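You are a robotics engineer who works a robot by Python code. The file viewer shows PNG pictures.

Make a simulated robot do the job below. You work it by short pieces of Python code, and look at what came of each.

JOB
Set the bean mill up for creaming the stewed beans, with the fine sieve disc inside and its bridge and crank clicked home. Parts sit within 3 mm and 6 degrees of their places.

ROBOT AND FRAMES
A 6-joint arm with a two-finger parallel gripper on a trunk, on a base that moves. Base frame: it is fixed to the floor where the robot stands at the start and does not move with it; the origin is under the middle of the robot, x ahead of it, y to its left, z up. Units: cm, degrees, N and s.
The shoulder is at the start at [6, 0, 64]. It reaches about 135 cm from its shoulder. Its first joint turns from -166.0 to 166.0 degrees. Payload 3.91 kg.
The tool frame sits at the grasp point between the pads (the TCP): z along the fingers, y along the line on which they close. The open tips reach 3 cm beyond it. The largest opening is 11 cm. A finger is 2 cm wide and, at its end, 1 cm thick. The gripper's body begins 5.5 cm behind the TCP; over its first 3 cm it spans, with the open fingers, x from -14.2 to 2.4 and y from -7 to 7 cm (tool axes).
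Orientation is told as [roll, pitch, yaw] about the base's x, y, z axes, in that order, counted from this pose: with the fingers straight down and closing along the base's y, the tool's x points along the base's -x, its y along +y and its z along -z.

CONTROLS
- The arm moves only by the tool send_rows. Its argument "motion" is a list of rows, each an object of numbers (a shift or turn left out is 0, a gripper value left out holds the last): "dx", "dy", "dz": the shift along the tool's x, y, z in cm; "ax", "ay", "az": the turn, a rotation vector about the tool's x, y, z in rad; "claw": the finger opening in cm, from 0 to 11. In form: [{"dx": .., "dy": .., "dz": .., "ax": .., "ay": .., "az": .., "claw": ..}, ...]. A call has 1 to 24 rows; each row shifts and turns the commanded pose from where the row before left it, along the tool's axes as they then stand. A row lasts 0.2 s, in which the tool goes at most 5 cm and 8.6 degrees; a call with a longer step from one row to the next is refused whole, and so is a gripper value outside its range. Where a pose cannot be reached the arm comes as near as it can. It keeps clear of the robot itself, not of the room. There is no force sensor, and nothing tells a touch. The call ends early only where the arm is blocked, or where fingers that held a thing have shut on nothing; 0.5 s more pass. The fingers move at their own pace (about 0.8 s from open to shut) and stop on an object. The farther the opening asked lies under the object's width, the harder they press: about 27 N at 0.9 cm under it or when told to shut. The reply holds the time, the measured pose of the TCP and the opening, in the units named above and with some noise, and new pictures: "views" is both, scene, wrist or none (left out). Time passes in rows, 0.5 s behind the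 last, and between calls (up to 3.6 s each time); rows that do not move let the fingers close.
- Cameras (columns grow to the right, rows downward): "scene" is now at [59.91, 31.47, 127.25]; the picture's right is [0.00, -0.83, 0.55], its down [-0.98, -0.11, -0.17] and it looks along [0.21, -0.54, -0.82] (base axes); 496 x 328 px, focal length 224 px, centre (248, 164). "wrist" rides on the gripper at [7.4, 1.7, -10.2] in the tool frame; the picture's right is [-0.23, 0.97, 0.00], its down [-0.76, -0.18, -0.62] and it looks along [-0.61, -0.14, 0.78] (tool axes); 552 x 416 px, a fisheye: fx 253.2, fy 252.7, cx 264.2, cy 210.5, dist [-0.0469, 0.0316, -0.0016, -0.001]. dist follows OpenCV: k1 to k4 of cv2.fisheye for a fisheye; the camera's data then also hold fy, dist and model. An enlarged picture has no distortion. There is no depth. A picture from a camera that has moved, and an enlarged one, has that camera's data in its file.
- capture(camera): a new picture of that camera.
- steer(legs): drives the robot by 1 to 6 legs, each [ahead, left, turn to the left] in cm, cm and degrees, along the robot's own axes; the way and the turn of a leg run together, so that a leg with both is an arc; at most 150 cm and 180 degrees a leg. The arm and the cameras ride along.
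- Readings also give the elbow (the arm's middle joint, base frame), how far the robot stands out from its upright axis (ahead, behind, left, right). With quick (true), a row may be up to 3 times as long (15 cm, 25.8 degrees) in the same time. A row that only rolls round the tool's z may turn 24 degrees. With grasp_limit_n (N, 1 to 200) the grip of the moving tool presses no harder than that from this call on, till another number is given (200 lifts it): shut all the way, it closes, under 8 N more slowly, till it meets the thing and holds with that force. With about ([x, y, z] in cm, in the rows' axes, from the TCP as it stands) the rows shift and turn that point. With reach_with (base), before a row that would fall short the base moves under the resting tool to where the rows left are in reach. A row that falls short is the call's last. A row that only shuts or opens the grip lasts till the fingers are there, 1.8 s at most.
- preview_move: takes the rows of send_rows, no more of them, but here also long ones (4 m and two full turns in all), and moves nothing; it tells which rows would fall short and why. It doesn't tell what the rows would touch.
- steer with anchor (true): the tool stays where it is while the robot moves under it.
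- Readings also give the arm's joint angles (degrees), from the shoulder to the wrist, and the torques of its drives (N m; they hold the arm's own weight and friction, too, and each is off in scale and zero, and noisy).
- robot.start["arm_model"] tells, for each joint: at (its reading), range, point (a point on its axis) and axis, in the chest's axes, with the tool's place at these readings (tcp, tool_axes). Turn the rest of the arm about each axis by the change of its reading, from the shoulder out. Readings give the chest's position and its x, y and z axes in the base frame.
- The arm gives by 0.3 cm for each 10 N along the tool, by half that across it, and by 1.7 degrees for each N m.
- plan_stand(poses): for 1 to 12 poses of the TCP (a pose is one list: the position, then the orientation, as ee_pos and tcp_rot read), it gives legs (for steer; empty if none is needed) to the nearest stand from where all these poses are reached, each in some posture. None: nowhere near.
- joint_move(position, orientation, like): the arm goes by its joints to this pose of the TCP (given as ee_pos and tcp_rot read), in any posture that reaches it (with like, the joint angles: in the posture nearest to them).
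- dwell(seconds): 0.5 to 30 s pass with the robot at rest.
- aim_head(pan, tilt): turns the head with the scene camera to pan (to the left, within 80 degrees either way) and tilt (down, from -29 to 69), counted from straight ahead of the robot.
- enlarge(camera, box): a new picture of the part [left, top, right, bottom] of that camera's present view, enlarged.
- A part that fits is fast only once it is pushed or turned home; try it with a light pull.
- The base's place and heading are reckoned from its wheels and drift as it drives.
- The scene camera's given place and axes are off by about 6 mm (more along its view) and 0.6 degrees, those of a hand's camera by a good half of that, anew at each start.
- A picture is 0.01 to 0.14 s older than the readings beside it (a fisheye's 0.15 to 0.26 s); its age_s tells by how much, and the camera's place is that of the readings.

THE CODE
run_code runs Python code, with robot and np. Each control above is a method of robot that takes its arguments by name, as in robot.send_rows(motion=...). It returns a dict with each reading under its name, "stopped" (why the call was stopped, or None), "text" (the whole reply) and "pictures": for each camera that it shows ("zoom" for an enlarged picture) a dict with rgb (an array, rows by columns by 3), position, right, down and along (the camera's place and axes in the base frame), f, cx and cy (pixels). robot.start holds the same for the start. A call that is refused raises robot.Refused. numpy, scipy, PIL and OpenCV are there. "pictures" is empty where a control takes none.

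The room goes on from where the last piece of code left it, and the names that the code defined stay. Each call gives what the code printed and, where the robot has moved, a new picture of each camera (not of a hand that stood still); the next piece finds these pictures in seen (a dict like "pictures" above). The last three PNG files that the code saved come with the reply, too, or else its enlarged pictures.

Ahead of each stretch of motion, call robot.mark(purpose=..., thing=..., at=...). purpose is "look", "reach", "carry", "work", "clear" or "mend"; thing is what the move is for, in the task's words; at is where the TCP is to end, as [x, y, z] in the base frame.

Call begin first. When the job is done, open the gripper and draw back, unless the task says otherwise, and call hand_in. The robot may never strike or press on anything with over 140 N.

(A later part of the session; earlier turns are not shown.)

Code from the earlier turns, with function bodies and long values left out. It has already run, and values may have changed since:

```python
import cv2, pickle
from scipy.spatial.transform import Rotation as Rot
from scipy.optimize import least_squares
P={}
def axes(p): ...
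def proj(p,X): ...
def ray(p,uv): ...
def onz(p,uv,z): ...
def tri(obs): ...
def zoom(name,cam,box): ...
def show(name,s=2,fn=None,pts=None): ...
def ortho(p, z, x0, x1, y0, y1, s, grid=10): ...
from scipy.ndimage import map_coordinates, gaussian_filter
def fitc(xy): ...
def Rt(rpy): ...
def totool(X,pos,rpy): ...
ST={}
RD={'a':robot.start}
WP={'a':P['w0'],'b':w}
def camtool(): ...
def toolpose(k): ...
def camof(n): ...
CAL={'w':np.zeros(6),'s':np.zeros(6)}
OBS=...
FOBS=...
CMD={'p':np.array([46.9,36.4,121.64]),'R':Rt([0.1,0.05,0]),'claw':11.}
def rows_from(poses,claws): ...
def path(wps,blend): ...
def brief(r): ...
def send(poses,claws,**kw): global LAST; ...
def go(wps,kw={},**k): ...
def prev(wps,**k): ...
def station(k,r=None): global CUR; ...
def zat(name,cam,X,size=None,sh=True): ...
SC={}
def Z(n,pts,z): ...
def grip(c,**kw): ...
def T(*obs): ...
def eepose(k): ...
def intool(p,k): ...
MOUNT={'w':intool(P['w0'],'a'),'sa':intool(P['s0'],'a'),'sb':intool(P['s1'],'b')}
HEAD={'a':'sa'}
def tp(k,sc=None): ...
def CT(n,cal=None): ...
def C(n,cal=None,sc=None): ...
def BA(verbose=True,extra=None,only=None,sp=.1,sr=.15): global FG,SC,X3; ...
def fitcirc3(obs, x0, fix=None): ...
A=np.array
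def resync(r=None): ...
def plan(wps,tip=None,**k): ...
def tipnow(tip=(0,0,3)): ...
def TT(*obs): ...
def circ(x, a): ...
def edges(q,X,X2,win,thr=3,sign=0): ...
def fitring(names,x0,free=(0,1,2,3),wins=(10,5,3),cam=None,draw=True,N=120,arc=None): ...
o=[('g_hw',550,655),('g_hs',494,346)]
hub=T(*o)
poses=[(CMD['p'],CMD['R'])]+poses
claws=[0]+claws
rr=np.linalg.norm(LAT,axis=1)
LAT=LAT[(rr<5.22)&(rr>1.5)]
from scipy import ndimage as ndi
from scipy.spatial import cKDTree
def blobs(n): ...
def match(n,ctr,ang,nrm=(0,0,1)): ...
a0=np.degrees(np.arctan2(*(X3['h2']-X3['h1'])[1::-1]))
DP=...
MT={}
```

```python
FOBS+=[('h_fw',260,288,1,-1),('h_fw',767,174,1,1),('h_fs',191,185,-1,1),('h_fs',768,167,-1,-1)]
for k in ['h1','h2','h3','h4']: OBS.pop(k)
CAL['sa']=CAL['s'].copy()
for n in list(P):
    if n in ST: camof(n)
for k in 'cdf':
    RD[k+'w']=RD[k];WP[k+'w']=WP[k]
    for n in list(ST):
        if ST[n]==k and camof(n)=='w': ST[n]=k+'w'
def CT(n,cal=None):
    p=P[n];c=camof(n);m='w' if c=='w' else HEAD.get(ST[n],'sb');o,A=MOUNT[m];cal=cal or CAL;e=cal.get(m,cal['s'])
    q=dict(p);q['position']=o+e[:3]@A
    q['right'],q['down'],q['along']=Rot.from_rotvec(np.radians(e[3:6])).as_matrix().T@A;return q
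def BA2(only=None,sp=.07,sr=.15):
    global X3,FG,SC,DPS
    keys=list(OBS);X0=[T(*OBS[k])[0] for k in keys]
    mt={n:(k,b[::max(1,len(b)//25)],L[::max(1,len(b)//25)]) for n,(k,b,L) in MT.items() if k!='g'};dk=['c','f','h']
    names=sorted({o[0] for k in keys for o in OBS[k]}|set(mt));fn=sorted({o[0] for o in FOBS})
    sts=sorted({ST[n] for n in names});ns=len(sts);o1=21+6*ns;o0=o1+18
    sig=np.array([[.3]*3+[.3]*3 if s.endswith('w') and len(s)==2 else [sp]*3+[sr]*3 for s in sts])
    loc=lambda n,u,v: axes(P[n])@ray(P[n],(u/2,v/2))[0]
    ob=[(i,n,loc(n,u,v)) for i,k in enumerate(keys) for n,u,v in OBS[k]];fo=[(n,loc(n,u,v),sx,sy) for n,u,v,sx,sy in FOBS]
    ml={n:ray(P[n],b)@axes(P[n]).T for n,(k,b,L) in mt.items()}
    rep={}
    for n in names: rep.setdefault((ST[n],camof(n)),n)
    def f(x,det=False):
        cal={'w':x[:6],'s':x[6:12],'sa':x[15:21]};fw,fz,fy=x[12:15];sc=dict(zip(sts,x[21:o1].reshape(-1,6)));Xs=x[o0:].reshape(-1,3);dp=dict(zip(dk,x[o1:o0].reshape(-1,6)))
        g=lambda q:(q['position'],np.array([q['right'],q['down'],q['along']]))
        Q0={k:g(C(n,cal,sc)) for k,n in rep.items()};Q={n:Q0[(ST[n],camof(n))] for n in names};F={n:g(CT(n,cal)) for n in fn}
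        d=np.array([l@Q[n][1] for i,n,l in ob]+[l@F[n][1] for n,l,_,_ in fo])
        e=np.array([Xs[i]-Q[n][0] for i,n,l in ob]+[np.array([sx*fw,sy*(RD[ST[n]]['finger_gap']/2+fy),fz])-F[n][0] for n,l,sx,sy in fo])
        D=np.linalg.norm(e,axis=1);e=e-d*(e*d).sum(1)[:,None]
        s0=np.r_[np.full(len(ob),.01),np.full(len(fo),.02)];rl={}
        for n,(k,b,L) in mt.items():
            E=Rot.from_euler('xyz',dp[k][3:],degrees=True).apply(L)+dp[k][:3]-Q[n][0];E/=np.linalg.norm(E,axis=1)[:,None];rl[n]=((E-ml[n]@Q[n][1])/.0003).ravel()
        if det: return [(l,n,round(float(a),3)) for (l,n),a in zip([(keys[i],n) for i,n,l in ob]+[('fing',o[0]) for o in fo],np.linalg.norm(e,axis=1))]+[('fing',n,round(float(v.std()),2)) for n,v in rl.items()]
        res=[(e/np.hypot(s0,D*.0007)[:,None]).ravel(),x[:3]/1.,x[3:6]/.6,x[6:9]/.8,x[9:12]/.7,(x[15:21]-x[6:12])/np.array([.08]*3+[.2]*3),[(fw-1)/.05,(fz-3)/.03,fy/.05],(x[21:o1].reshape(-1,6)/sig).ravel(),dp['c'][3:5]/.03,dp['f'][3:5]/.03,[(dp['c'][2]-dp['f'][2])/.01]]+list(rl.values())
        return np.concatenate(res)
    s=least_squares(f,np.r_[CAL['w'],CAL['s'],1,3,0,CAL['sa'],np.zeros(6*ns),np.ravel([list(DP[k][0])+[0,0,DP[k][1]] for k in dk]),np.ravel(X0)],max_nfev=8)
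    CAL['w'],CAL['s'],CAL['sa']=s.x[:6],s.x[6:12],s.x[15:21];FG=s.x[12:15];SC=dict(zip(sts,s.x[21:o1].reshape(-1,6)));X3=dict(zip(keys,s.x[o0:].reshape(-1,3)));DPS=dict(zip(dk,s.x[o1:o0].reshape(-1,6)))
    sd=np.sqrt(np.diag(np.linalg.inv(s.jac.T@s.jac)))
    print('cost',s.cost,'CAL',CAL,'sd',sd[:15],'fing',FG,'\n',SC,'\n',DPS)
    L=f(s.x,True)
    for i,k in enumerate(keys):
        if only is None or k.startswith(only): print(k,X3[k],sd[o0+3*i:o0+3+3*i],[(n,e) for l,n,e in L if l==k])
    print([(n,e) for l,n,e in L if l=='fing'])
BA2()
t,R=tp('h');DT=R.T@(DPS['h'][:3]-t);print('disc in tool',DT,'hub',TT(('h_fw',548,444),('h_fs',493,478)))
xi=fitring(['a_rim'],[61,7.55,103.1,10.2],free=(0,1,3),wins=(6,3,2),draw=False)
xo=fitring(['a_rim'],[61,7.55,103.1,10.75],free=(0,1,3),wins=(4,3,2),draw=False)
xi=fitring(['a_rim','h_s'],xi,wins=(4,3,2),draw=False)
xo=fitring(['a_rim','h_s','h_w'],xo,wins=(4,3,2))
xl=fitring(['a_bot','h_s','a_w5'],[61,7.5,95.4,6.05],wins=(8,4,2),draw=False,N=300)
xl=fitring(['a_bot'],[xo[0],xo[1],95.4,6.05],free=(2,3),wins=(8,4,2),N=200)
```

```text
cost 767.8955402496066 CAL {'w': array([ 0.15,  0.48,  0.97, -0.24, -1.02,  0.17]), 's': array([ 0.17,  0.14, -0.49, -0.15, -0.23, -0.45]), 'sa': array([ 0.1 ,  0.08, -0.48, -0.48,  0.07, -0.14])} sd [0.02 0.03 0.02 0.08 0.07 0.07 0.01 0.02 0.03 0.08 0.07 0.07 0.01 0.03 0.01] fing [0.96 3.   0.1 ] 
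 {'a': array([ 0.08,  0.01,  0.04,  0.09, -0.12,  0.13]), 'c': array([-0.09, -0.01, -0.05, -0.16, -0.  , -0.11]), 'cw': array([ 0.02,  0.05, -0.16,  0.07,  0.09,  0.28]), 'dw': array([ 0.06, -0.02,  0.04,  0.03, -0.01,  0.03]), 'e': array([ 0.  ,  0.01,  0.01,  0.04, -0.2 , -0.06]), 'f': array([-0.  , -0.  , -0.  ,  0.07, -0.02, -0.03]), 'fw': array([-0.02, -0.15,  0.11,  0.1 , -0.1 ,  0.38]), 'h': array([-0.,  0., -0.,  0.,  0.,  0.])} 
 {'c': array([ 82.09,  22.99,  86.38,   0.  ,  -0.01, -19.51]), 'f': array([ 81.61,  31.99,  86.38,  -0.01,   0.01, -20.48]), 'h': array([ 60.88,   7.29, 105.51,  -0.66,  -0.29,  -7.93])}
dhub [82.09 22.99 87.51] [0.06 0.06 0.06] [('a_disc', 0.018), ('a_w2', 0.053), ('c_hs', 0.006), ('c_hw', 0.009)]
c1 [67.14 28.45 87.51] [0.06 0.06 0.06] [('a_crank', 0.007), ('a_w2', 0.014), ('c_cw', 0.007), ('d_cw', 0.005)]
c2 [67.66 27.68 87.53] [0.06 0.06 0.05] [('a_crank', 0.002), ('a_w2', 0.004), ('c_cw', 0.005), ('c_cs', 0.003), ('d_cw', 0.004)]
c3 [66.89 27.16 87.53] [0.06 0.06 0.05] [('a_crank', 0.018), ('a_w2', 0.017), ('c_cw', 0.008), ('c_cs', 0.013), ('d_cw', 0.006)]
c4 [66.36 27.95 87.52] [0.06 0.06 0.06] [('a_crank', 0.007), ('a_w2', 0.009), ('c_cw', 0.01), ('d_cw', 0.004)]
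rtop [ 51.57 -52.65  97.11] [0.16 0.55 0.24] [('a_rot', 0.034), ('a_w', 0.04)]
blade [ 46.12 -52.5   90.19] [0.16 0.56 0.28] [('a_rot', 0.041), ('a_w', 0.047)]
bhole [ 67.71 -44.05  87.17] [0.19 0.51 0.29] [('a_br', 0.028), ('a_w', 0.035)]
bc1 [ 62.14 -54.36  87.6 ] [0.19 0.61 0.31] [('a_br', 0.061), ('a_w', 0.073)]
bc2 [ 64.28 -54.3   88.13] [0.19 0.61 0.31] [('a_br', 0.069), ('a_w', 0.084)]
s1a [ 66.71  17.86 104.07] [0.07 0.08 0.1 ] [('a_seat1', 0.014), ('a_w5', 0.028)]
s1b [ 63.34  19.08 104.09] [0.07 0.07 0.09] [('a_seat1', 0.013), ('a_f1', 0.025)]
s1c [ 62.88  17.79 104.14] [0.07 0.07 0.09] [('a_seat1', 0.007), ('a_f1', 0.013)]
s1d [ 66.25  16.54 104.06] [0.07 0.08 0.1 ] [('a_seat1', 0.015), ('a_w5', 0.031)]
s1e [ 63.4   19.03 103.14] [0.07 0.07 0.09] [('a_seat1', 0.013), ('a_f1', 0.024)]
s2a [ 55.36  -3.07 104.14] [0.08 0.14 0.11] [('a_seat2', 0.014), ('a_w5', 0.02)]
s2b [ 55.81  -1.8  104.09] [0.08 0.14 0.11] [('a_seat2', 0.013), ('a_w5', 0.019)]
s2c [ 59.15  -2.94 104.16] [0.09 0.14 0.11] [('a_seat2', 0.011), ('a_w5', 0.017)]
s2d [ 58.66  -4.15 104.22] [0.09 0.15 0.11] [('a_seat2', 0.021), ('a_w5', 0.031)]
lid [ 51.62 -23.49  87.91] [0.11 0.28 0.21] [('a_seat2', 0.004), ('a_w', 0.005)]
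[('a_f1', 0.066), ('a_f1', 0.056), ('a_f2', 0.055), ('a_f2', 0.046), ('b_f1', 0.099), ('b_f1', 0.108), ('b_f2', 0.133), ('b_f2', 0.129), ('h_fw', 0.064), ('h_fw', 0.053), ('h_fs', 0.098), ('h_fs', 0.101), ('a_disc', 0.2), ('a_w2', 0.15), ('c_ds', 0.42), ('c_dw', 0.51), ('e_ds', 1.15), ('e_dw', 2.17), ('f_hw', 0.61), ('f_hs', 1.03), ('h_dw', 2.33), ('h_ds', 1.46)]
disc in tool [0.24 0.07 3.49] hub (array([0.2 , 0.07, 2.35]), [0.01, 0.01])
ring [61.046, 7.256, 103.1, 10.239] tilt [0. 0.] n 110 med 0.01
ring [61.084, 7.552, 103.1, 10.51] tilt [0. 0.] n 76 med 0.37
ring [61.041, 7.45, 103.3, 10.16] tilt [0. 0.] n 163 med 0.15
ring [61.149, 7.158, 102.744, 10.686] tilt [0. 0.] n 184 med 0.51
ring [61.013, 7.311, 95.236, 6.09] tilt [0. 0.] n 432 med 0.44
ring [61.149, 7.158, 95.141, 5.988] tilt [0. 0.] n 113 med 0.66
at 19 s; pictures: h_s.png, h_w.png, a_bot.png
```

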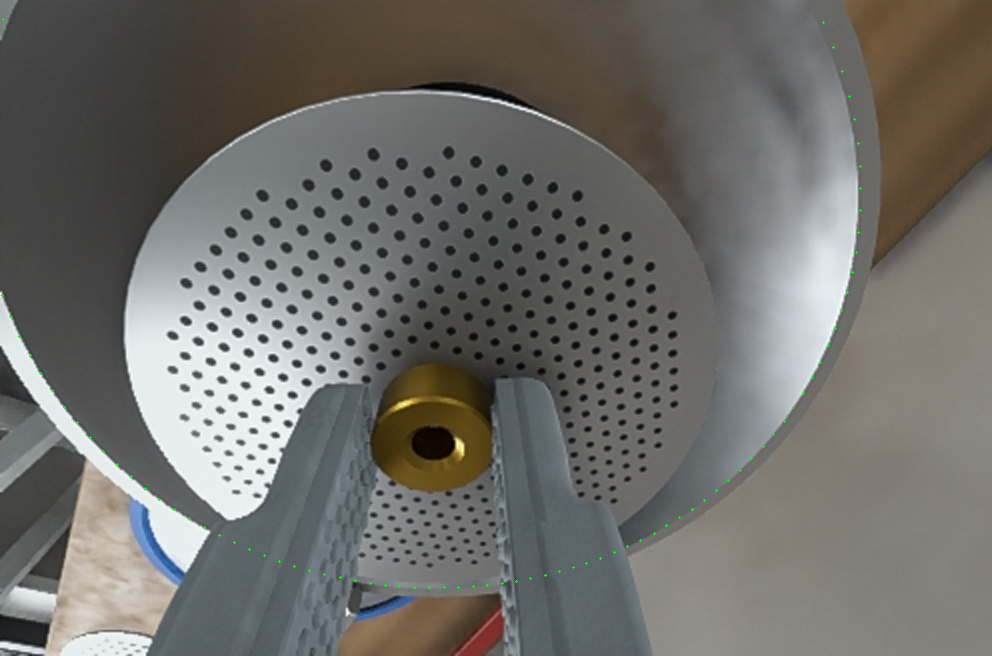

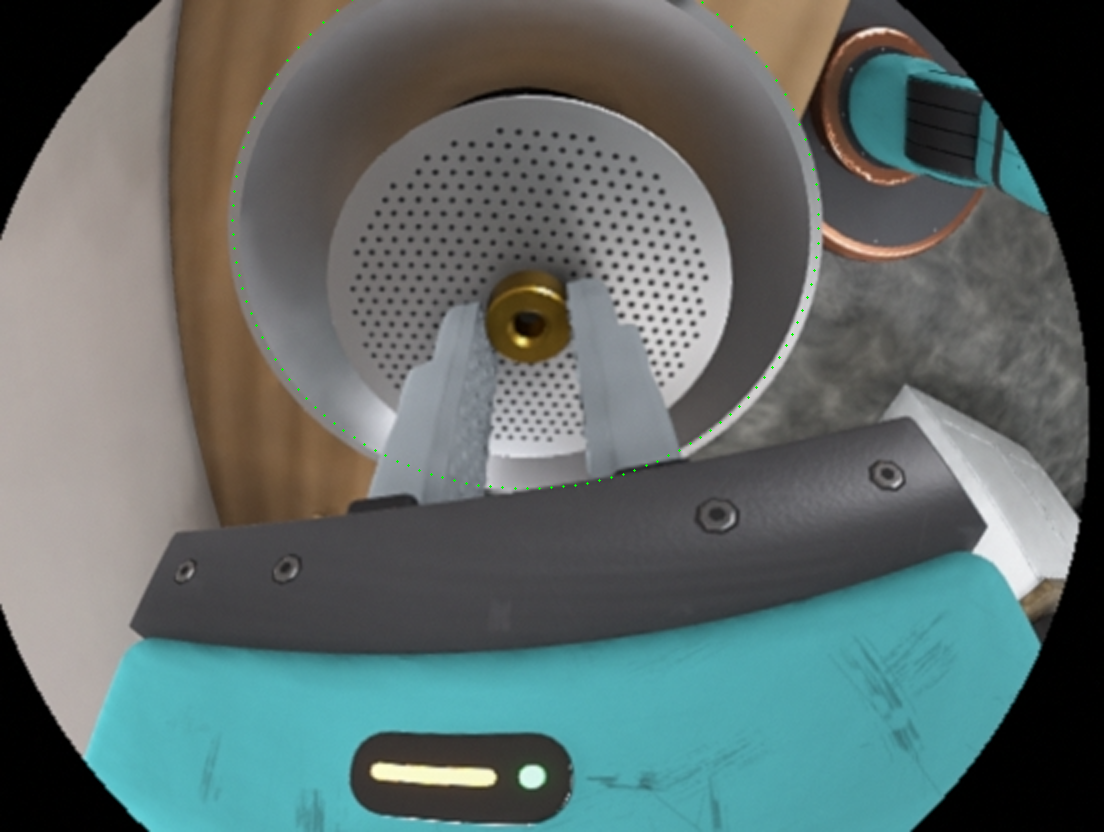

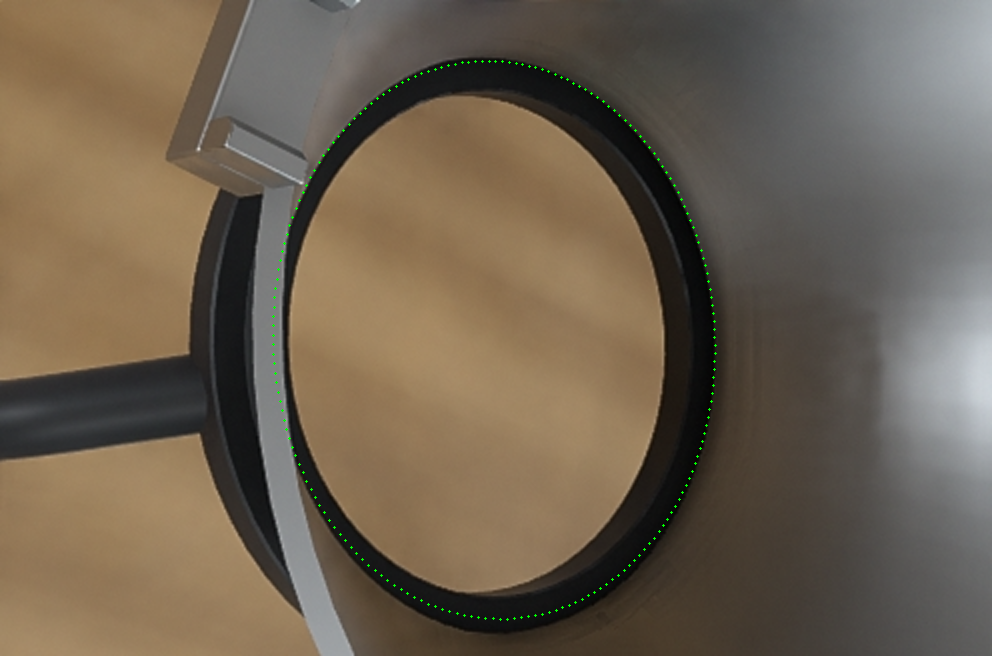

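```python
FS={'w':1.,'s':1.}
def CT(n,cal=None):
    p=P[n];c=camof(n);m='w' if c=='w' else HEAD.get(ST[n],'sb');o,A=MOUNT[m];cal=cal or CAL;e=cal.get(m,cal['s'])
    q=dict(p);q['position']=o+e[:3]@A;q['f']=p['f']*FS[c]
    if 'fy' in p: q['fy']=p['fy']*FS[c]
    q['right'],q['down'],q['along']=Rot.from_rotvec(np.radians(e[3:6])).as_matrix().T@A;return q
def BA2(only=None,sp=.07,sr=.15,sf=.01,skip=()):
    global X3,FG,SC,DPS,LS
    keys=list(OBS);X0=[T(*OBS[k])[0] for k in keys]
    mt={n:(k,b[::max(1,len(b)//25)],L[::max(1,len(b)//25)]) for n,(k,b,L) in MT.items() if k!='g' and n not in skip};dk=sorted({v[0] for v in mt.values()})
    names=sorted({o[0] for k in keys for o in OBS[k]}|set(mt));fn=sorted({o[0] for o in FOBS})
    sts=sorted({ST[n] for n in names});ns=len(sts);o1=24+6*ns;o0=o1+6*len(dk)
    sig=np.array([[.3]*3+[.3]*3 if s.endswith('w') and len(s)==2 else [sp]*3+[sr]*3 for s in sts])
    loc=lambda n,u,v: axes(P[n])@ray(P[n],(u/2,v/2))[0]
    ob=[(i,n,loc(n,u,v)) for i,k in enumerate(keys) for n,u,v in OBS[k]];fo=[(n,loc(n,u,v),sx,sy) for n,u,v,sx,sy in FOBS]
    ml={n:ray(P[n],b)@axes(P[n]).T for n,(k,b,L) in mt.items()}
    rep={}
    for n in names: rep.setdefault((ST[n],camof(n)),n)
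    un=lambda v:v/np.linalg.norm(v,axis=1)[:,None]
    def f(x,det=False):
        cal={'w':x[:6],'s':x[6:12],'sa':x[15:21]};fw,fz,fy=x[12:15];sc=dict(zip(sts,x[24:o1].reshape(-1,6)));Xs=x[o0:].reshape(-1,3);dp=dict(zip(dk,x[o1:o0].reshape(-1,6)));fs={'w':x[22],'s':x[23]}
        g=lambda q,n:(q['position'],np.array([q['right'],q['down'],q['along']*fs[camof(n)]]))
        Q0={k:g(C(n,cal,sc),n) for k,n in rep.items()};Q={n:Q0[(ST[n],camof(n))] for n in names};F={n:g(CT(n,cal),n) for n in fn}
        d=un(np.array([l@Q[n][1] for i,n,l in ob]+[l@F[n][1] for n,l,_,_ in fo]))
        e=np.array([Xs[i]-Q[n][0] for i,n,l in ob]+[np.array([sx*fw,sy*(RD[ST[n]]['finger_gap']/2+fy),fz])-F[n][0] for n,l,sx,sy in fo])
        D=np.linalg.norm(e,axis=1);e=e-d*(e*d).sum(1)[:,None]
        s0=np.r_[np.full(len(ob),.01),np.full(len(fo),.02)];rl={}
        for n,(k,b,L) in mt.items():
            E=un(Rot.from_euler('xyz',dp[k][3:],degrees=True).apply(L*x[21])+dp[k][:3]-Q[n][0]);rl[n]=((E-un(ml[n]@Q[n][1]))/.0004).ravel()
        if det: return [(l,n,round(float(a),3)) for (l,n),a in zip([(keys[i],n) for i,n,l in ob]+[('fing',o[0]) for o in fo],np.linalg.norm(e,axis=1))]+[('fing',n,round(float(v.std()),2)) for n,v in rl.items()]
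        res=[(e/np.hypot(s0,D*.0007)[:,None]).ravel(),x[:3]/1.,x[3:6]/.6,x[6:9]/.8,x[9:12]/.7,(x[15:21]-x[6:12])/np.array([.08]*3+[.2]*3),[(fw-1)/.05,(fz-3)/.03,fy/.05,(x[21]-1)/.02,(x[22]-1)/sf,(x[23]-1)/sf],(x[24:o1].reshape(-1,6)/sig).ravel(),dp['c'][3:5]/.03,dp['f'][3:5]/.03,[(dp['c'][2]-dp['f'][2])/.01]]+list(rl.values())
        return np.concatenate(res)
    s=least_squares(f,np.r_[CAL['w'],CAL['s'],1,3,0,CAL['sa'],1,1,1,np.zeros(6*ns),np.ravel([list(DP[k][0])+[0,0,DP[k][1]] for k in dk]),np.ravel(X0)],max_nfev=8)
    CAL['w'],CAL['s'],CAL['sa']=s.x[:6],s.x[6:12],s.x[15:21];FG=s.x[12:15];SC=dict(zip(sts,s.x[24:o1].reshape(-1,6)));X3=dict(zip(keys,s.x[o0:].reshape(-1,3)));DPS=dict(zip(dk,s.x[o1:o0].reshape(-1,6)))
    LS,FS['w'],FS['s']=s.x[21:24]
    sd=np.sqrt(np.diag(np.linalg.inv(s.jac.T@s.jac)))
    print('cost',s.cost,'CAL',CAL,'sd',sd[:15],'fing',FG,'scales',s.x[21:24].round(4).tolist(),'\n',SC,'\n',DPS)
    L=f(s.x,True)
    for i,k in enumerate(keys):
        if only is None or k.startswith(only): print(k,X3[k],sd[o0+3*i:o0+3+3*i],[(n,e) for l,n,e in L if l==k])
    print([(n,e) for l,n,e in L if l=='fing'])
BA2(only=('r','b','s'))
for k in 'bcdefgh':
    o,A_=intool(P[k+'_s'] if k!='b' else P['s1'],k);o2,A2=intool(WP[k],k)
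    print(k,o,np.degrees(Rot.from_matrix(A_@MOUNT['sb'][1].T).as_rotvec()),o2,np.degrees(Rot.from_matrix(A2@MOUNT['w'][1].T).as_rotvec()))
```

```text
cost 464.49501069363185 CAL {'w': array([ 0.14,  0.46,  0.92, -0.33, -0.98,  0.23]), 's': array([ 0.17,  0.13, -0.53, -0.25, -0.27, -0.4 ]), 'sa': array([ 0.05,  0.03, -0.61, -0.36,  0.04, -0.19])} sd [0.02 0.03 0.04 0.08 0.07 0.07 0.02 0.02 0.03 0.08 0.07 0.07 0.01 0.03 0.01] fing [0.96 3.   0.09] scales [0.9971, 1.0063, 1.0076] 
 {'a': array([ 0.04,  0.01,  0.04,  0.04, -0.12,  0.08]), 'c': array([-0.04, -0.01, -0.03, -0.08,  0.  , -0.09]), 'cw': array([ 0.05,  0.03, -0.17, -0.12,  0.14,  0.28]), 'dw': array([ 0.07, -0.02, -0.  ,  0.02, -0.02,  0.03]), 'e': array([-0.  ,  0.02,  0.  ,  0.01, -0.2 , -0.06]), 'f': array([ 0.  , -0.01, -0.  ,  0.11, -0.07, -0.03]), 'fw': array([-0.02, -0.16,  0.11, -0.09, -0.14,  0.34]), 'h': array([-0.,  0.,  0., -0.,  0.,  0.])} 
 {'c': array([ 82.12,  22.96,  86.38,   0.  ,  -0.  , -19.54]), 'f': array([ 81.62,  31.98,  86.38,  -0.01,   0.01, -20.52]), 'h': array([ 60.89,   7.29, 105.51,  -0.62,  -0.27,  -7.98])}
rtop [ 51.71 -53.51  96.57] [0.17 0.63 0.28] [('a_rot', 0.058), ('a_w', 0.068)]
blade [ 46.23 -53.37  89.57] [0.17 0.64 0.32] [('a_rot', 0.022), ('a_w', 0.025)]
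bhole [ 67.94 -44.42  86.75] [0.2  0.57 0.33] [('a_br', 0.018), ('a_w', 0.022)]
bc1 [ 62.38 -54.99  87.06] [0.2  0.69 0.35] [('a_br', 0.043), ('a_w', 0.051)]
bc2 [ 64.53 -54.89  87.61] [0.2  0.69 0.35] [('a_br', 0.089), ('a_w', 0.107)]
s1a [ 66.78  17.82 103.96] [0.08 0.08 0.1 ] [('a_seat1', 0.01), ('a_w5', 0.02)]
s1b [ 63.41  19.05 103.99] [0.07 0.07 0.1 ] [('a_seat1', 0.01), ('a_f1', 0.018)]
s1c [ 62.94  17.76 104.03] [0.07 0.07 0.1 ] [('a_seat1', 0.005), ('a_f1', 0.009)]
s1d [ 66.32  16.49 103.94] [0.08 0.08 0.1 ] [('a_seat1', 0.018), ('a_w5', 0.036)]
s1e [ 63.46  19.   103.04] [0.07 0.07 0.1 ] [('a_seat1', 0.01), ('a_f1', 0.018)]
s2a [ 55.44  -3.22 103.94] [0.09 0.15 0.12] [('a_seat2', 0.011), ('a_w5', 0.015)]
s2b [ 55.9   -1.93 103.89] [0.09 0.15 0.12] [('a_seat2', 0.017), ('a_w5', 0.024)]
s2c [ 59.24  -3.07 103.97] [0.09 0.16 0.12] [('a_seat2', 0.008), ('a_w5', 0.013)]
s2d [ 58.76  -4.29 104.03] [0.09 0.16 0.12] [('a_seat2', 0.018), ('a_w5', 0.027)]
[('a_f1', 0.07), ('a_f1', 0.06), ('a_f2', 0.056), ('a_f2', 0.051), ('b_f1', 0.102), ('b_f1', 0.112), ('b_f2', 0.127), ('b_f2', 0.119), ('h_fw', 0.053), ('h_fw', 0.059), ('h_fs', 0.103), ('h_fs', 0.091), ('a_disc', 0.2), ('a_w2', 0.19), ('c_ds', 0.29), ('c_dw', 0.44), ('e_ds', 0.86), ('e_dw', 1.62), ('f_hw', 0.51), ('f_hs', 0.77), ('h_dw', 1.58), ('h_ds', 1.04)]
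b [-5.97 -0.6  -3.46] [0. 0. 0.] [  7.37   1.77 -10.03] [0.05 0.04 0.03]
c [-5.91 -0.51 -3.38] [0.06 0.06 0.16] [  7.33   1.91 -10.04] [-0.06  0.01  0.  ]
d [-5.96 -0.66 -3.45] [ 0.03  0.12 -0.06] [  7.39   1.7  -10.12] [ 0.1   0.19 -0.09]
e [-5.95 -0.65 -3.45] [ 0.03  0.11 -0.05] [  7.4    1.69 -10.12] [ 0.1   0.18 -0.08]
f [-5.86 -0.62 -3.47] [-0.02  0.06  0.05] [  7.42   1.81 -10.11] [ 0.1   0.08 -0.11]
g [-5.85 -0.49 -3.31] [-0.03 -0.02 -0.05] [ 7.45  1.93 -9.96] [ 0.11  0.14 -0.08]
h [-5.97 -0.5  -3.45] [0.03 0.03 0.02] [ 7.27  1.78 -9.97] [ 0.13  0.19 -0.02]
at 19 s; pictures: none, as the robot has not moved
```

```python
BA2(only=('r','s1a','s2a'),skip=('e_dw',),sf=.003)
print()
BA2(only=('r','s1a','s2a'),skip=('h_dw','h_ds'),sf=.003)
for a,b in [('c_s','d_s'),('d_s','e_s'),('e_s','f_s')]:
    for box in [(230,300,90,125),(230,300,295,330)]:
        A1,A2=[P[n]['rgb'].astype(np.float32).mean(2)[box[0]:box[1],box[2]:box[3]] for n in(a,b)]
        print(a,b,np.round(cv2.phaseCorrelate(A1-A1.mean(),A2-A2.mean(),cv2.createHanningWindow(A1.shape[::-1],cv2.CV_32F))[0],2))
```

```text
cost 193.8670734268057 CAL {'w': array([ 0.09,  0.48,  0.94, -0.3 , -0.77,  0.2 ]), 's': array([ 0.21,  0.12, -0.5 , -0.3 , -0.38, -0.29]), 'sa': array([ 0.1 ,  0.05, -0.59, -0.32, -0.12, -0.19])} sd [0.02 0.03 0.04 0.09 0.08 0.07 0.02 0.02 0.03 0.08 0.07 0.07 0.01 0.03 0.01] fing [0.96 3.   0.1 ] scales [0.9998, 1.0009, 1.003] 
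 {'a': array([ 0.06, -0.01,  0.03, -0.04, -0.06, -0.03]), 'c': array([-0.07,  0.  , -0.03, -0.06, -0.03,  0.05]), 'cw': array([ 0.04,  0.05, -0.18, -0.08, -0.02,  0.11]), 'dw': array([ 0.09,  0.01, -0.02,  0.02, -0.03,  0.01]), 'e': array([-0.01,  0.02,  0.01, -0.07, -0.11, -0.01]), 'f': array([ 0.01, -0.01, -0.  ,  0.16, -0.15,  0.  ]), 'fw': array([-0.01, -0.15,  0.1 , -0.02, -0.2 ,  0.04]), 'h': array([ 0.,  0.,  0., -0., -0.,  0.])} 
 {'c': array([ 82.11,  22.99,  86.38,   0.  ,  -0.  , -19.56]), 'f': array([ 81.64,  31.98,  86.38,  -0.01,   0.01, -20.62]), 'h': array([ 60.89,   7.29, 105.51,  -0.69,  -0.4 ,  -8.06])}
rtop [ 51.57 -52.96  96.86] [0.17 0.62 0.27] [('a_rot', 0.044), ('a_w', 0.051)]
s1a [ 66.73  17.83 104.03] [0.08 0.08 0.1 ] [('a_seat1', 0.011), ('a_w5', 0.022)]
s2a [ 55.36  -3.14 104.05] [0.09 0.15 0.12] [('a_seat2', 0.011), ('a_w5', 0.015)]
[('a_f1', 0.066), ('a_f1', 0.06), ('a_f2', 0.061), ('a_f2', 0.057), ('b_f1', 0.112), ('b_f1', 0.112), ('b_f2', 0.132), ('b_f2', 0.122), ('h_fw', 0.062), ('h_fw', 0.055), ('h_fs', 0.082), ('h_fs', 0.087), ('a_disc', 0.15), ('a_w2', 0.13), ('c_ds', 0.31), ('c_dw', 0.38), ('e_ds', 0.49), ('f_hw', 0.46), ('f_hs', 0.78), ('h_dw', 0.38), ('h_ds', 0.56)]

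cost 163.88387027683217 CAL {'w': array([ 0.02,  0.46,  0.97, -0.34, -0.65,  0.15]), 's': array([ 0.17,  0.12, -0.5 , -0.29, -0.38, -0.31]), 'sa': array([ 0.11,  0.06, -0.61, -0.22, -0.17, -0.24])} sd [0.02 0.03 0.04 0.1  0.09 0.07 0.02 0.02 0.03 0.09 0.08 0.08 0.01 0.03 0.01] fing [0.97 3.   0.1 ] scales [0.9998, 0.9999, 1.0031] 
 {'a': array([ 0.05, -0.01,  0.02, -0.07, -0.01, -0.08]), 'c': array([-0.05,  0.  , -0.03, -0.07, -0.04,  0.09]), 'cw': array([-0.02,  0.08, -0.17, -0.11, -0.06,  0.05]), 'dw': array([ 0.06,  0.04,  0.01,  0.02, -0.03,  0.  ]), 'e': array([-0.  ,  0.01,  0.01,  0.03, -0.09, -0.  ]), 'f': array([ 0.01, -0.  ,  0.  ,  0.16, -0.15,  0.02]), 'fw': array([-0.09, -0.13,  0.11, -0.06, -0.2 , -0.06])} 
 {'c': array([ 82.09,  23.  ,  86.38,   0.01,  -0.  , -19.5 ]), 'f': array([ 81.6 ,  32.  ,  86.38,  -0.01,   0.01, -20.58])}
rtop [ 51.63 -52.89  96.86] [0.17 0.63 0.28] [('a_rot', 0.04), ('a_w', 0.046)]
s1a [ 66.72  17.82 104.02] [0.08 0.08 0.1 ] [('a_seat1', 0.009), ('a_w5', 0.019)]
s2a [ 55.37  -3.14 104.05] [0.09 0.15 0.12] [('a_seat2', 0.01), ('a_w5', 0.014)]
[('a_f1', 0.041), ('a_f1', 0.036), ('a_f2', 0.03), ('a_f2', 0.031), ('b_f1', 0.079), ('b_f1', 0.074), ('b_f2', 0.101), ('b_f2', 0.094), ('h_fw', 0.02), ('h_fw', 0.015), ('h_fs', 0.12), ('h_fs', 0.119), ('a_disc', 0.15), ('a_w2', 0.14), ('c_ds', 0.3), ('c_dw', 0.38), ('e_ds', 0.52), ('e_dw', 0.66), ('f_hw', 0.46), ('f_hs', 0.78)]
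c_s d_s [ 0.05 -0.41]
c_s d_s [0.37 0.47]
d_s e_s [-0.06  0.07]
d_s e_s [0.08 0.07]
e_s f_s [-2.79  3.6 ]
e_s f_s [-2.89 -0.36]
at 19 s; pictures: none, as the robot has not moved
```

```python
FOBS=[o for o in FOBS if not o[0].startswith('b_')]+[('f_hs',163,188,-1,1),('f_hs',212,380,1,1),('f_hs',813,169,-1,-1),('e_ds',486,618,-1,1),('e_ds',902,603,-1,-1),('e_dw',339,193,1,1),('c_dw',265,966,1,-1),('c_dw',808,843,1,1),('f_hw',1018,319,1,1),('f_hw',133,882,-1,-1)]
BA2(only=('r','s','c'),sf=.002)
t,R=tp('h');DT=R.T@(DPS['h'][:3]-t);print('disc in tool',DT,'hub',TT(('h_fw',548,444),('h_fs',493,478)))
print('seat centre',np.mean([X3[k] for k in ['s1a','s1b','s1c','s1d','s2a','s2b','s2c','s2d']],0))
xi=fitring(['a_rim','h_s'],[61.04,7.35,103.1,10.2],wins=(4,3,2),draw=False)
print(fitcirc3([(C('h_s'),A([(812,0),(845,90),(858,200),(838,320),(780,415),(0,293),(40,390),(100,458),(160,499)])/2),(C('a_rim'),A([(470,31),(704,330),(500,626),(275,300),(640,150),(340,520)])/2)],[61,7.4,103.1,10.2]))
print(fitcirc3([(C('h_s'),A([(848,0),(880,180),(850,340),(760,470),(630,555),(0,345),(60,440),(130,497)])/2),(C('h_w'),A([(229,220),(822,230),(330,0),(715,0),(375,460),(690,456),(270,355),(790,350)])/2)],[61,7.4,103.1,10.7]))
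for z in [95,95.3,95.6]:
    print(z,fitc(Z('a_bot',[(480,58),(714,350),(500,632),(620,110),(650,560),(340,135),(360,565)],z)))
```

```text
cost 406.67763966851015 CAL {'w': array([ 0.09,  0.43,  0.99, -0.38, -0.89, -0.07]), 's': array([ 0.18,  0.05, -0.49, -0.11,  0.01, -0.59]), 'sa': array([ 0.04, -0.01, -0.54, -0.2 ,  0.12, -0.37])} sd [0.02 0.03 0.04 0.08 0.09 0.07 0.01 0.02 0.03 0.08 0.07 0.09 0.01 0.03 0.01] fing [0.99 2.99 0.08] scales [1.0028, 1.0034, 1.0046] 
 {'a': array([-0.02,  0.01,  0.07,  0.1 , -0.09,  0.07]), 'c': array([ 0.01, -0.01, -0.01, -0.11,  0.07, -0.13]), 'cw': array([ 0.11,  0.04, -0.15, -0.06,  0.17,  0.24]), 'dw': array([ 0.14,  0.  , -0.01,  0.03, -0.02,  0.01]), 'e': array([ 0.02,  0.02, -0.01, -0.01, -0.08, -0.12]), 'f': array([-0.01, -0.02, -0.04,  0.02,  0.14,  0.01]), 'fw': array([-0.03, -0.17,  0.07, -0.06,  0.08,  0.37]), 'h': array([ 0., -0., -0., -0.,  0., -0.])} 
 {'c': array([ 82.26,  22.99,  86.25,   0.  ,  -0.01, -19.28]), 'f': array([ 81.65,  32.05,  86.25,   0.  ,  -0.  , -20.28]), 'h': array([ 60.93,   7.34, 105.4 ,  -0.52,  -0.39,  -7.69])}
c1 [67.24 28.41 87.37] [0.06 0.06 0.06] [('a_crank', 0.004), ('a_w2', 0.02), ('c_cw', 0.005), ('d_cw', 0.005)]
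c2 [67.76 27.64 87.39] [0.06 0.06 0.06] [('a_crank', 0.0), ('a_w2', 0.006), ('c_cw', 0.002), ('c_cs', 0.003), ('d_cw', 0.004)]
c3 [66.99 27.12 87.39] [0.06 0.06 0.06] [('a_crank', 0.02), ('a_w2', 0.014), ('c_cw', 0.012), ('c_cs', 0.013), ('d_cw', 0.006)]
c4 [66.47 27.9  87.38] [0.06 0.06 0.06] [('a_crank', 0.009), ('a_w2', 0.014), ('c_cw', 0.014), ('d_cw', 0.004)]
rtop [ 52.   -53.43  96.81] [0.17 0.62 0.27] [('a_rot', 0.048), ('a_w', 0.056)]
s1a [ 66.84  17.8  103.95] [0.08 0.08 0.1 ] [('a_seat1', 0.012), ('a_w5', 0.025)]
s1b [ 63.46  19.02 103.97] [0.07 0.07 0.1 ] [('a_seat1', 0.012), ('a_f1', 0.023)]
s1c [ 62.99  17.73 104.02] [0.07 0.07 0.1 ] [('a_seat1', 0.006), ('a_f1', 0.012)]
s1d [ 66.39  16.47 103.94] [0.08 0.08 0.1 ] [('a_seat1', 0.016), ('a_w5', 0.032)]
s1e [ 63.51  18.97 103.02] [0.07 0.07 0.1 ] [('a_seat1', 0.011), ('a_f1', 0.022)]
s2a [ 55.55  -3.28 104.  ] [0.09 0.15 0.12] [('a_seat2', 0.01), ('a_w5', 0.014)]
s2b [ 56.    -2.   103.95] [0.09 0.15 0.12] [('a_seat2', 0.017), ('a_w5', 0.025)]
s2c [ 59.35  -3.13 104.03] [0.09 0.16 0.12] [('a_seat2', 0.007), ('a_w5', 0.011)]
s2d [ 58.87  -4.35 104.09] [0.09 0.16 0.12] [('a_seat2', 0.017), ('a_w5', 0.025)]
[('a_f1', 0.024), ('a_f1', 0.053), ('a_f2', 0.039), ('a_f2', 0.036), ('h_fw', 0.011), ('h_fw', 0.021), ('h_fs', 0.056), ('h_fs', 0.047), ('f_hs', 0.048), ('f_hs', 0.077), ('f_hs', 0.048), ('e_ds', 0.065), ('e_ds', 0.071), ('e_dw', 0.011), ('c_dw', 0.016), ('c_dw', 0.024), ('f_hw', 0.014), ('f_hw', 0.025), ('a_disc', 0.17), ('a_w2', 0.19), ('c_ds', 0.29), ('c_dw', 0.42), ('e_ds', 0.87), ('e_dw', 1.62), ('f_hw', 0.48), ('f_hs', 0.77), ('h_dw', 1.63), ('h_ds', 1.07)]
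disc in tool [0.2  0.02 3.6 ] hub (array([0.16, 0.01, 2.46]), [0.01, 0.01])
seat centre [ 61.18   7.28 103.99]
ring [61.215, 7.16, 102.992, 10.278] tilt [0. 0.] n 152 med 0.23
(array([ 61.11,   7.63, 103.44,   9.94]), np.float64(0.1566395653562466))
(array([ 61.2 ,   7.28, 102.94,  10.94]), np.float64(0.15489729497150206))
95 (array([61.23,  7.01]), np.float64(6.1197542044389195), np.float64(0.08250940916925115))
95.3 (array([61.22,  7.24]), np.float64(6.063786790200796), np.float64(0.08175483012453505))
95.6 (array([61.21,  7.46]), np.float64(6.007819375962935), np.float64(0.08100025107981648))
at 19 s; pictures: none, as the robot has not moved
```

```python
def go(wps,kw={},hold=0,**k):
    poses,claws=plan(wps,**k)
    return send(poses+[poses[-1]]*hold,claws+[None]*hold,**kw)
def turn(rv): return Rot.from_rotvec(np.radians(rv)).as_matrix()
resync()
r=go([(61.13,7.32,96.1)],tip=DT,R=turn([.5,.35,0])@CMD['R'],v=1.8,hold=1)
station('i');print(tipnow(DT))
zat('dw','w',(265,137),230);zat('ds','s',(212,168),420)
```

```text
8 rows stopped None | pos [60.99, 7.64, 99.73] rot [-0.2, -1.8, 100.3] gap 2.23 | err [-0.14  0.24  0.03]
  q [-7.2, -4.1, 0.0, 102.0, 1.8, 81.8, -93.2] tq [-0.46, -22.2, -0.01, -22.13, 0.18, -0.1, -0.05] out [67.0, 30.5, 30.5, 30.5] base [0.09, 0.15, -0.0] head [-3.6, 30.0] {"joints allow a turn about the tool's z of": [260.0, -80.0]}
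[61.    7.56 96.13]
at 21 s; pictures: scene, wrist, i_dw.png, i_ds.png
```

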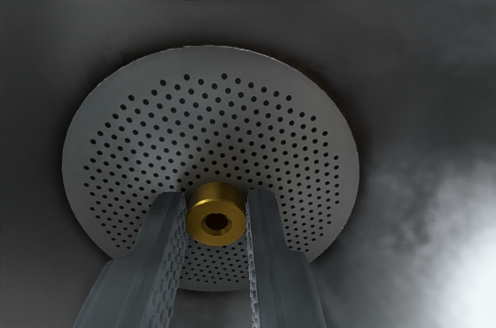

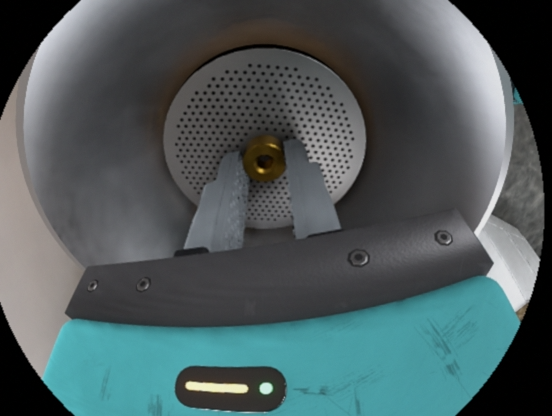

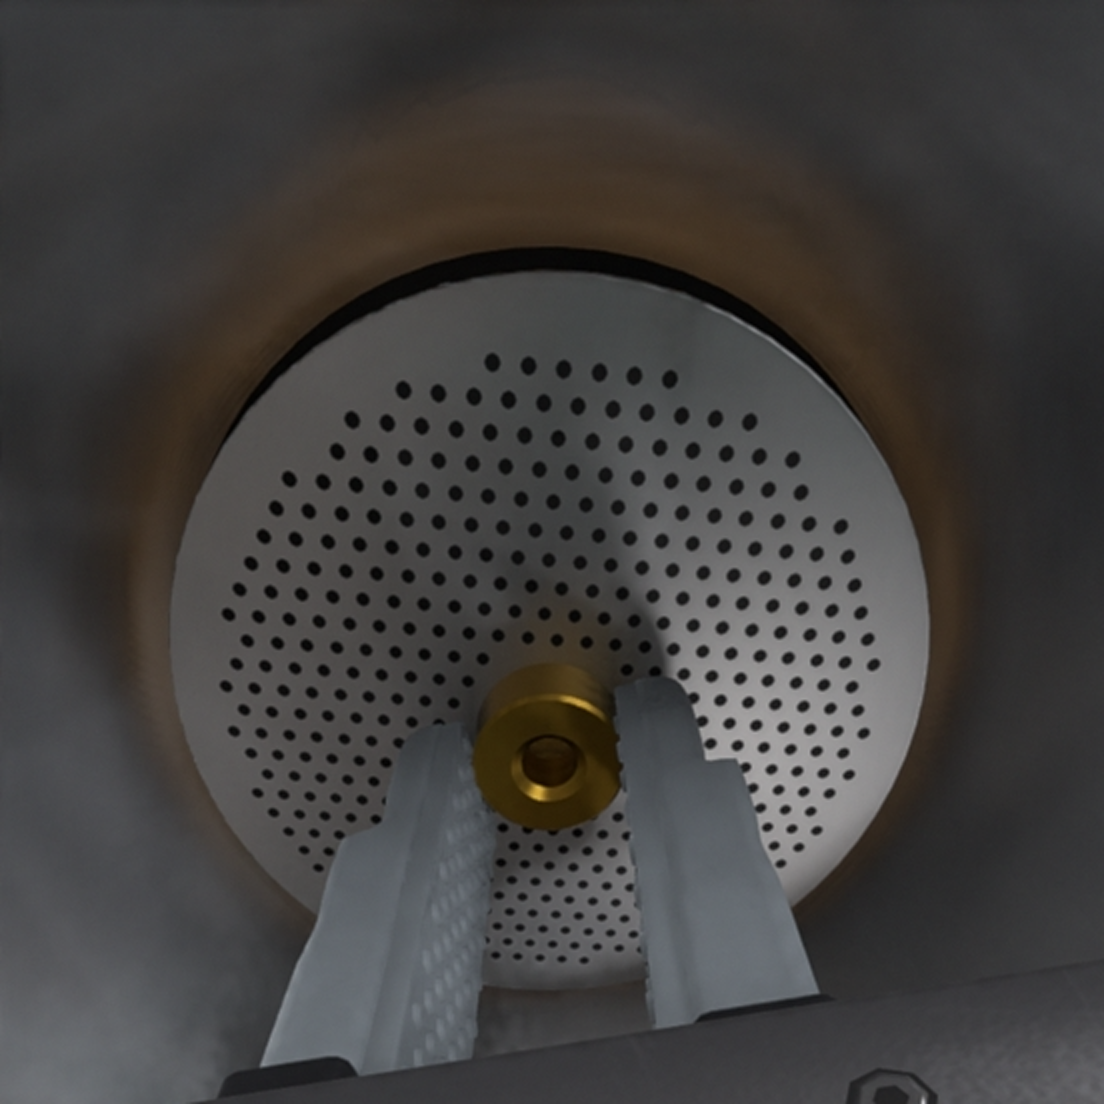

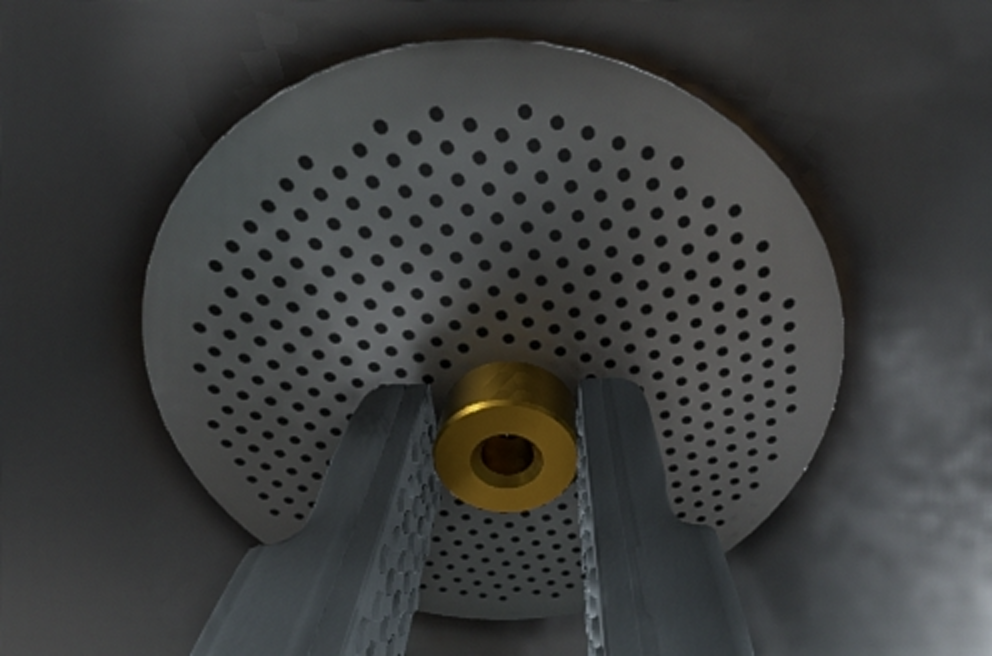

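```python
def discpose(n,ctr,ang):
    b,L=match(n,np.array(ctr,float),ang);q=C(n);K=np.array([[q['f'],0,q['cx']],[0,q['f'],q['cy']],[0,0,1]])
    ok,rv,tv=cv2.solvePnP(L*LS,b,K,None);Rw=axes(q).T@cv2.Rodrigues(rv)[0];X=q['position']+tv.ravel()@axes(q)
    t,R=tp(ST[n]);print('  ',X,Rot.from_matrix(Rw).as_euler('xyz',degrees=True),'in tool',R.T@(X-t),np.degrees(R.T@Rw[:,2])[:2]);return X,Rw
for n in ['h_dw','h_ds']: discpose(n,DPS['h'][:3],-7.7)
for n in ['i_dw','i_ds']: discpose(n,tipnow(DT),-7.6)
for z in [94.9,95.1,95.3]:
    fitring(['i_dw'],[61.15,7.25,z,6.15],free=(0,1),wins=(4,3,2),arc=(235,315),N=50,draw=False)
x=fitring(['a_bot'],[61.2,7.25,95.1,6.15],free=(0,1,3),wins=(5,3,2),N=200,arc=(120,400),draw=False)
x=fitring(['a_bot','i_dw'],x,wins=(4,3,2),N=200,arc=(120,400))
```

```text
h_dw 339 336 [ 0. -0. -0.] 0.0041
   [ 60.95   7.34 105.39] [-0.59 -0.7  -7.94] in tool [0.2 0.  3.6] [-2.08  0.18]
h_ds 339 328 [ 0. -0. -0.] 0.0044
   [ 60.93   7.34 105.41] [-0.47 -0.55 -7.6 ] in tool [0.19 0.02 3.59] [-1.91  0.08]
i_dw 339 335 [ 0. -0. -0.] 0.0041
   [61.01  7.56 96.12] [-0.16 -0.45 -7.85] in tool [0.2 0.  3.6] [-2.09  0.18]
i_ds 341 327 [ 0. -0. -0.] 0.0045
   [61.    7.56 96.14] [-0.03 -0.3  -7.5 ] in tool [0.19 0.02 3.59] [-1.92  0.07]
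ring [61.125, 7.212, 94.9, 6.15] tilt [0. 0.] n 12 med 0.2
ring [61.107, 7.212, 95.1, 6.15] tilt [0. 0.] n 13 med 0.19
ring [61.034, 7.186, 95.3, 6.15] tilt [0. 0.] n 10 med 0.2
ring [61.205, 7.254, 95.1, 6.159] tilt [0. 0.] n 166 med 0.18
ring [61.206, 7.255, 95.102, 6.159] tilt [0. 0.] n 196 med 0.2
at 21 s; pictures: a_bot.png, i_dw.png
```

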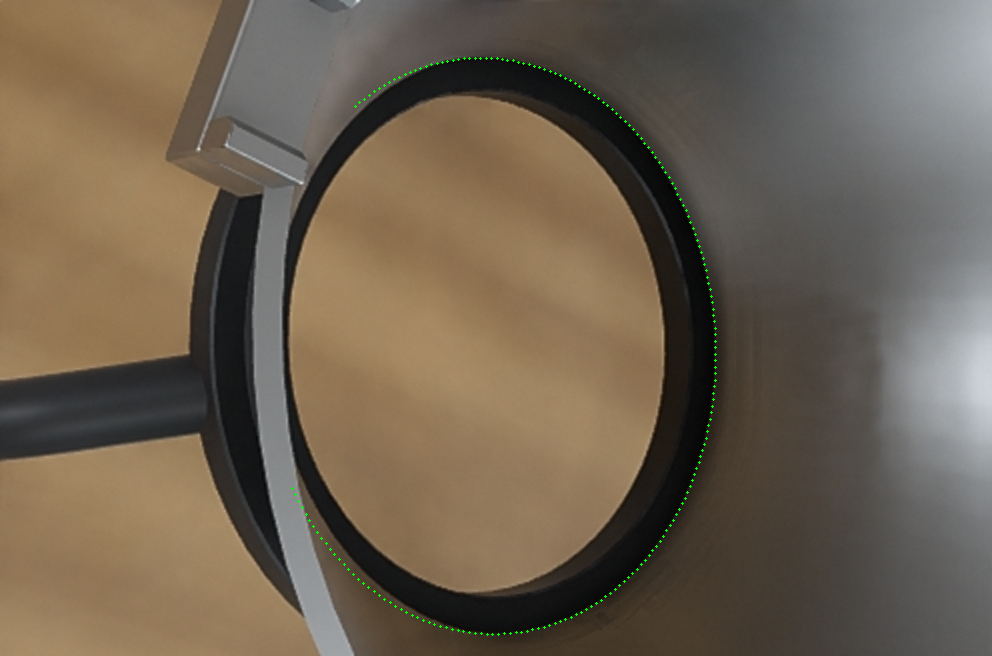

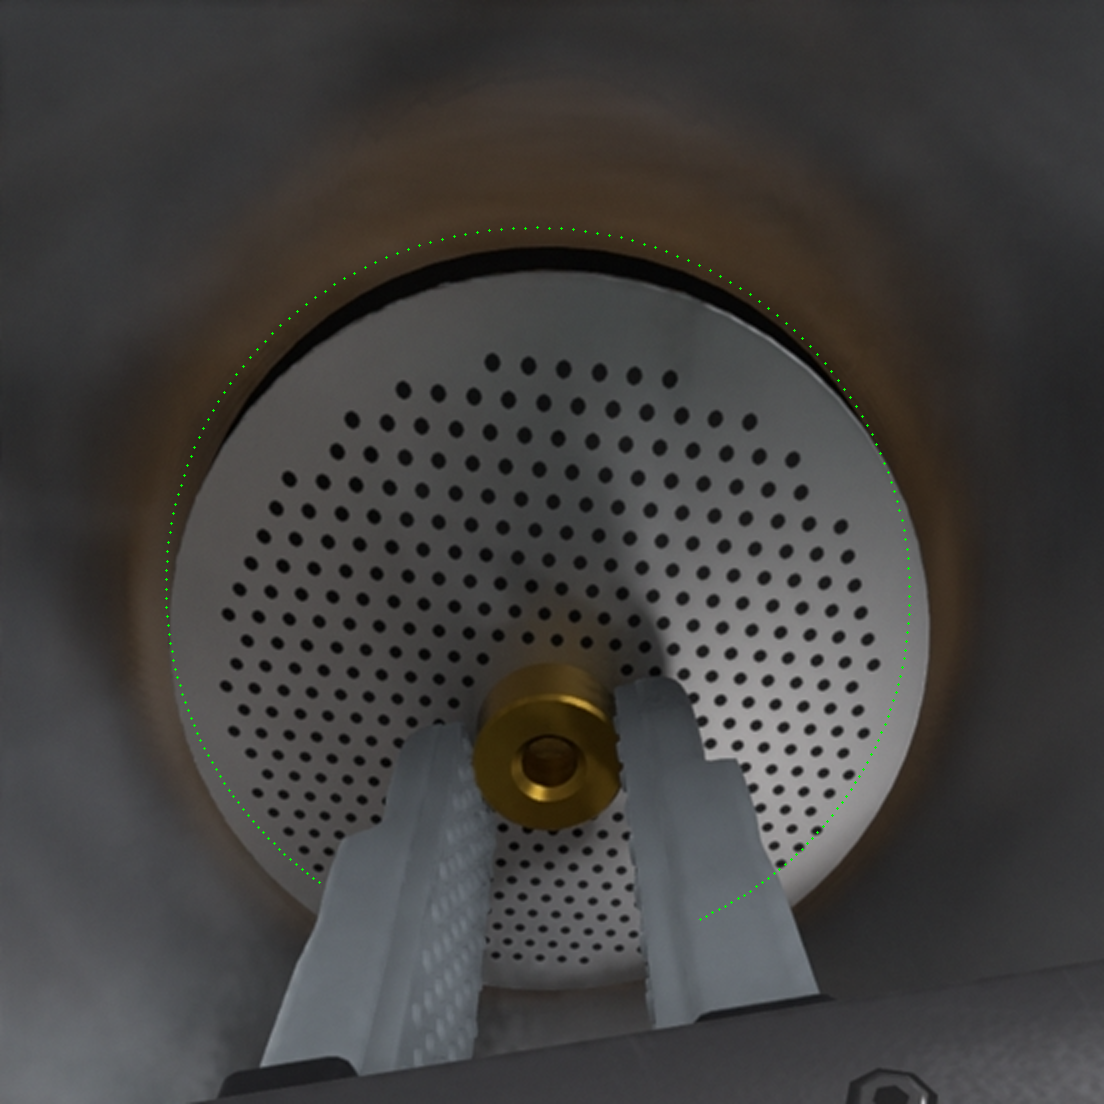

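```python
zat('rl','w',(46,120),92);zat('rr','w',(490,130),70)
arc=A([(222,443),(265,378),(350,305),(450,259),(545,246),(650,258),(750,305),(830,378),(858,418)])/2
for z in [95.2,95.6,96]:
    print(z,fitc(onz(C('i_dw'),arc,z)),fitc(Z('a_bot',[(400,80),(340,135),(305,195),(303,462),(330,522),(360,565),(400,601)],z)))
print(fitcirc3([(C('i_dw'),arc),(C('a_bot'),A([(400,80),(340,135),(305,195),(303,462),(330,522),(360,565),(400,601)])/2),(C('h_s'),A([(410,89),(455,82),(500,90),(530,106)])/2)],[61.2,7.4,95.6,6.1]))
a=np.linspace(0,6.28,200)
show('i_w',2,pts=np.r_[proj(C('i_w'),circ([61.15,7.3,103,10.25,0,0],a)),proj(C('i_w'),circ([61.15,7.3,103,10.8,0,0],a))])
```

```text
95.2 (array([61.03,  7.24]), np.float64(5.961369438522543), np.float64(0.011105902110664662)) (array([61.26,  6.6 ]), np.float64(6.41173657303318), np.float64(0.024601980257666484))
95.6 (array([61.02,  7.05]), np.float64(5.789179124563272), np.float64(0.010785115286268946)) (array([61.24,  6.91]), np.float64(6.333073369083561), np.float64(0.02430014774029546))
96 (array([61.  ,  6.87]), np.float64(5.616988810604343), np.float64(0.01046432846187219)) (array([61.22,  7.22]), np.float64(6.254410165134067), np.float64(0.02399831522292298))
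(array([61.18,  7.4 , 95.98,  6.11]), np.float64(0.07543709150464215))
at 21 s; pictures: i_rl.png, i_rr.png, i_w.png
```

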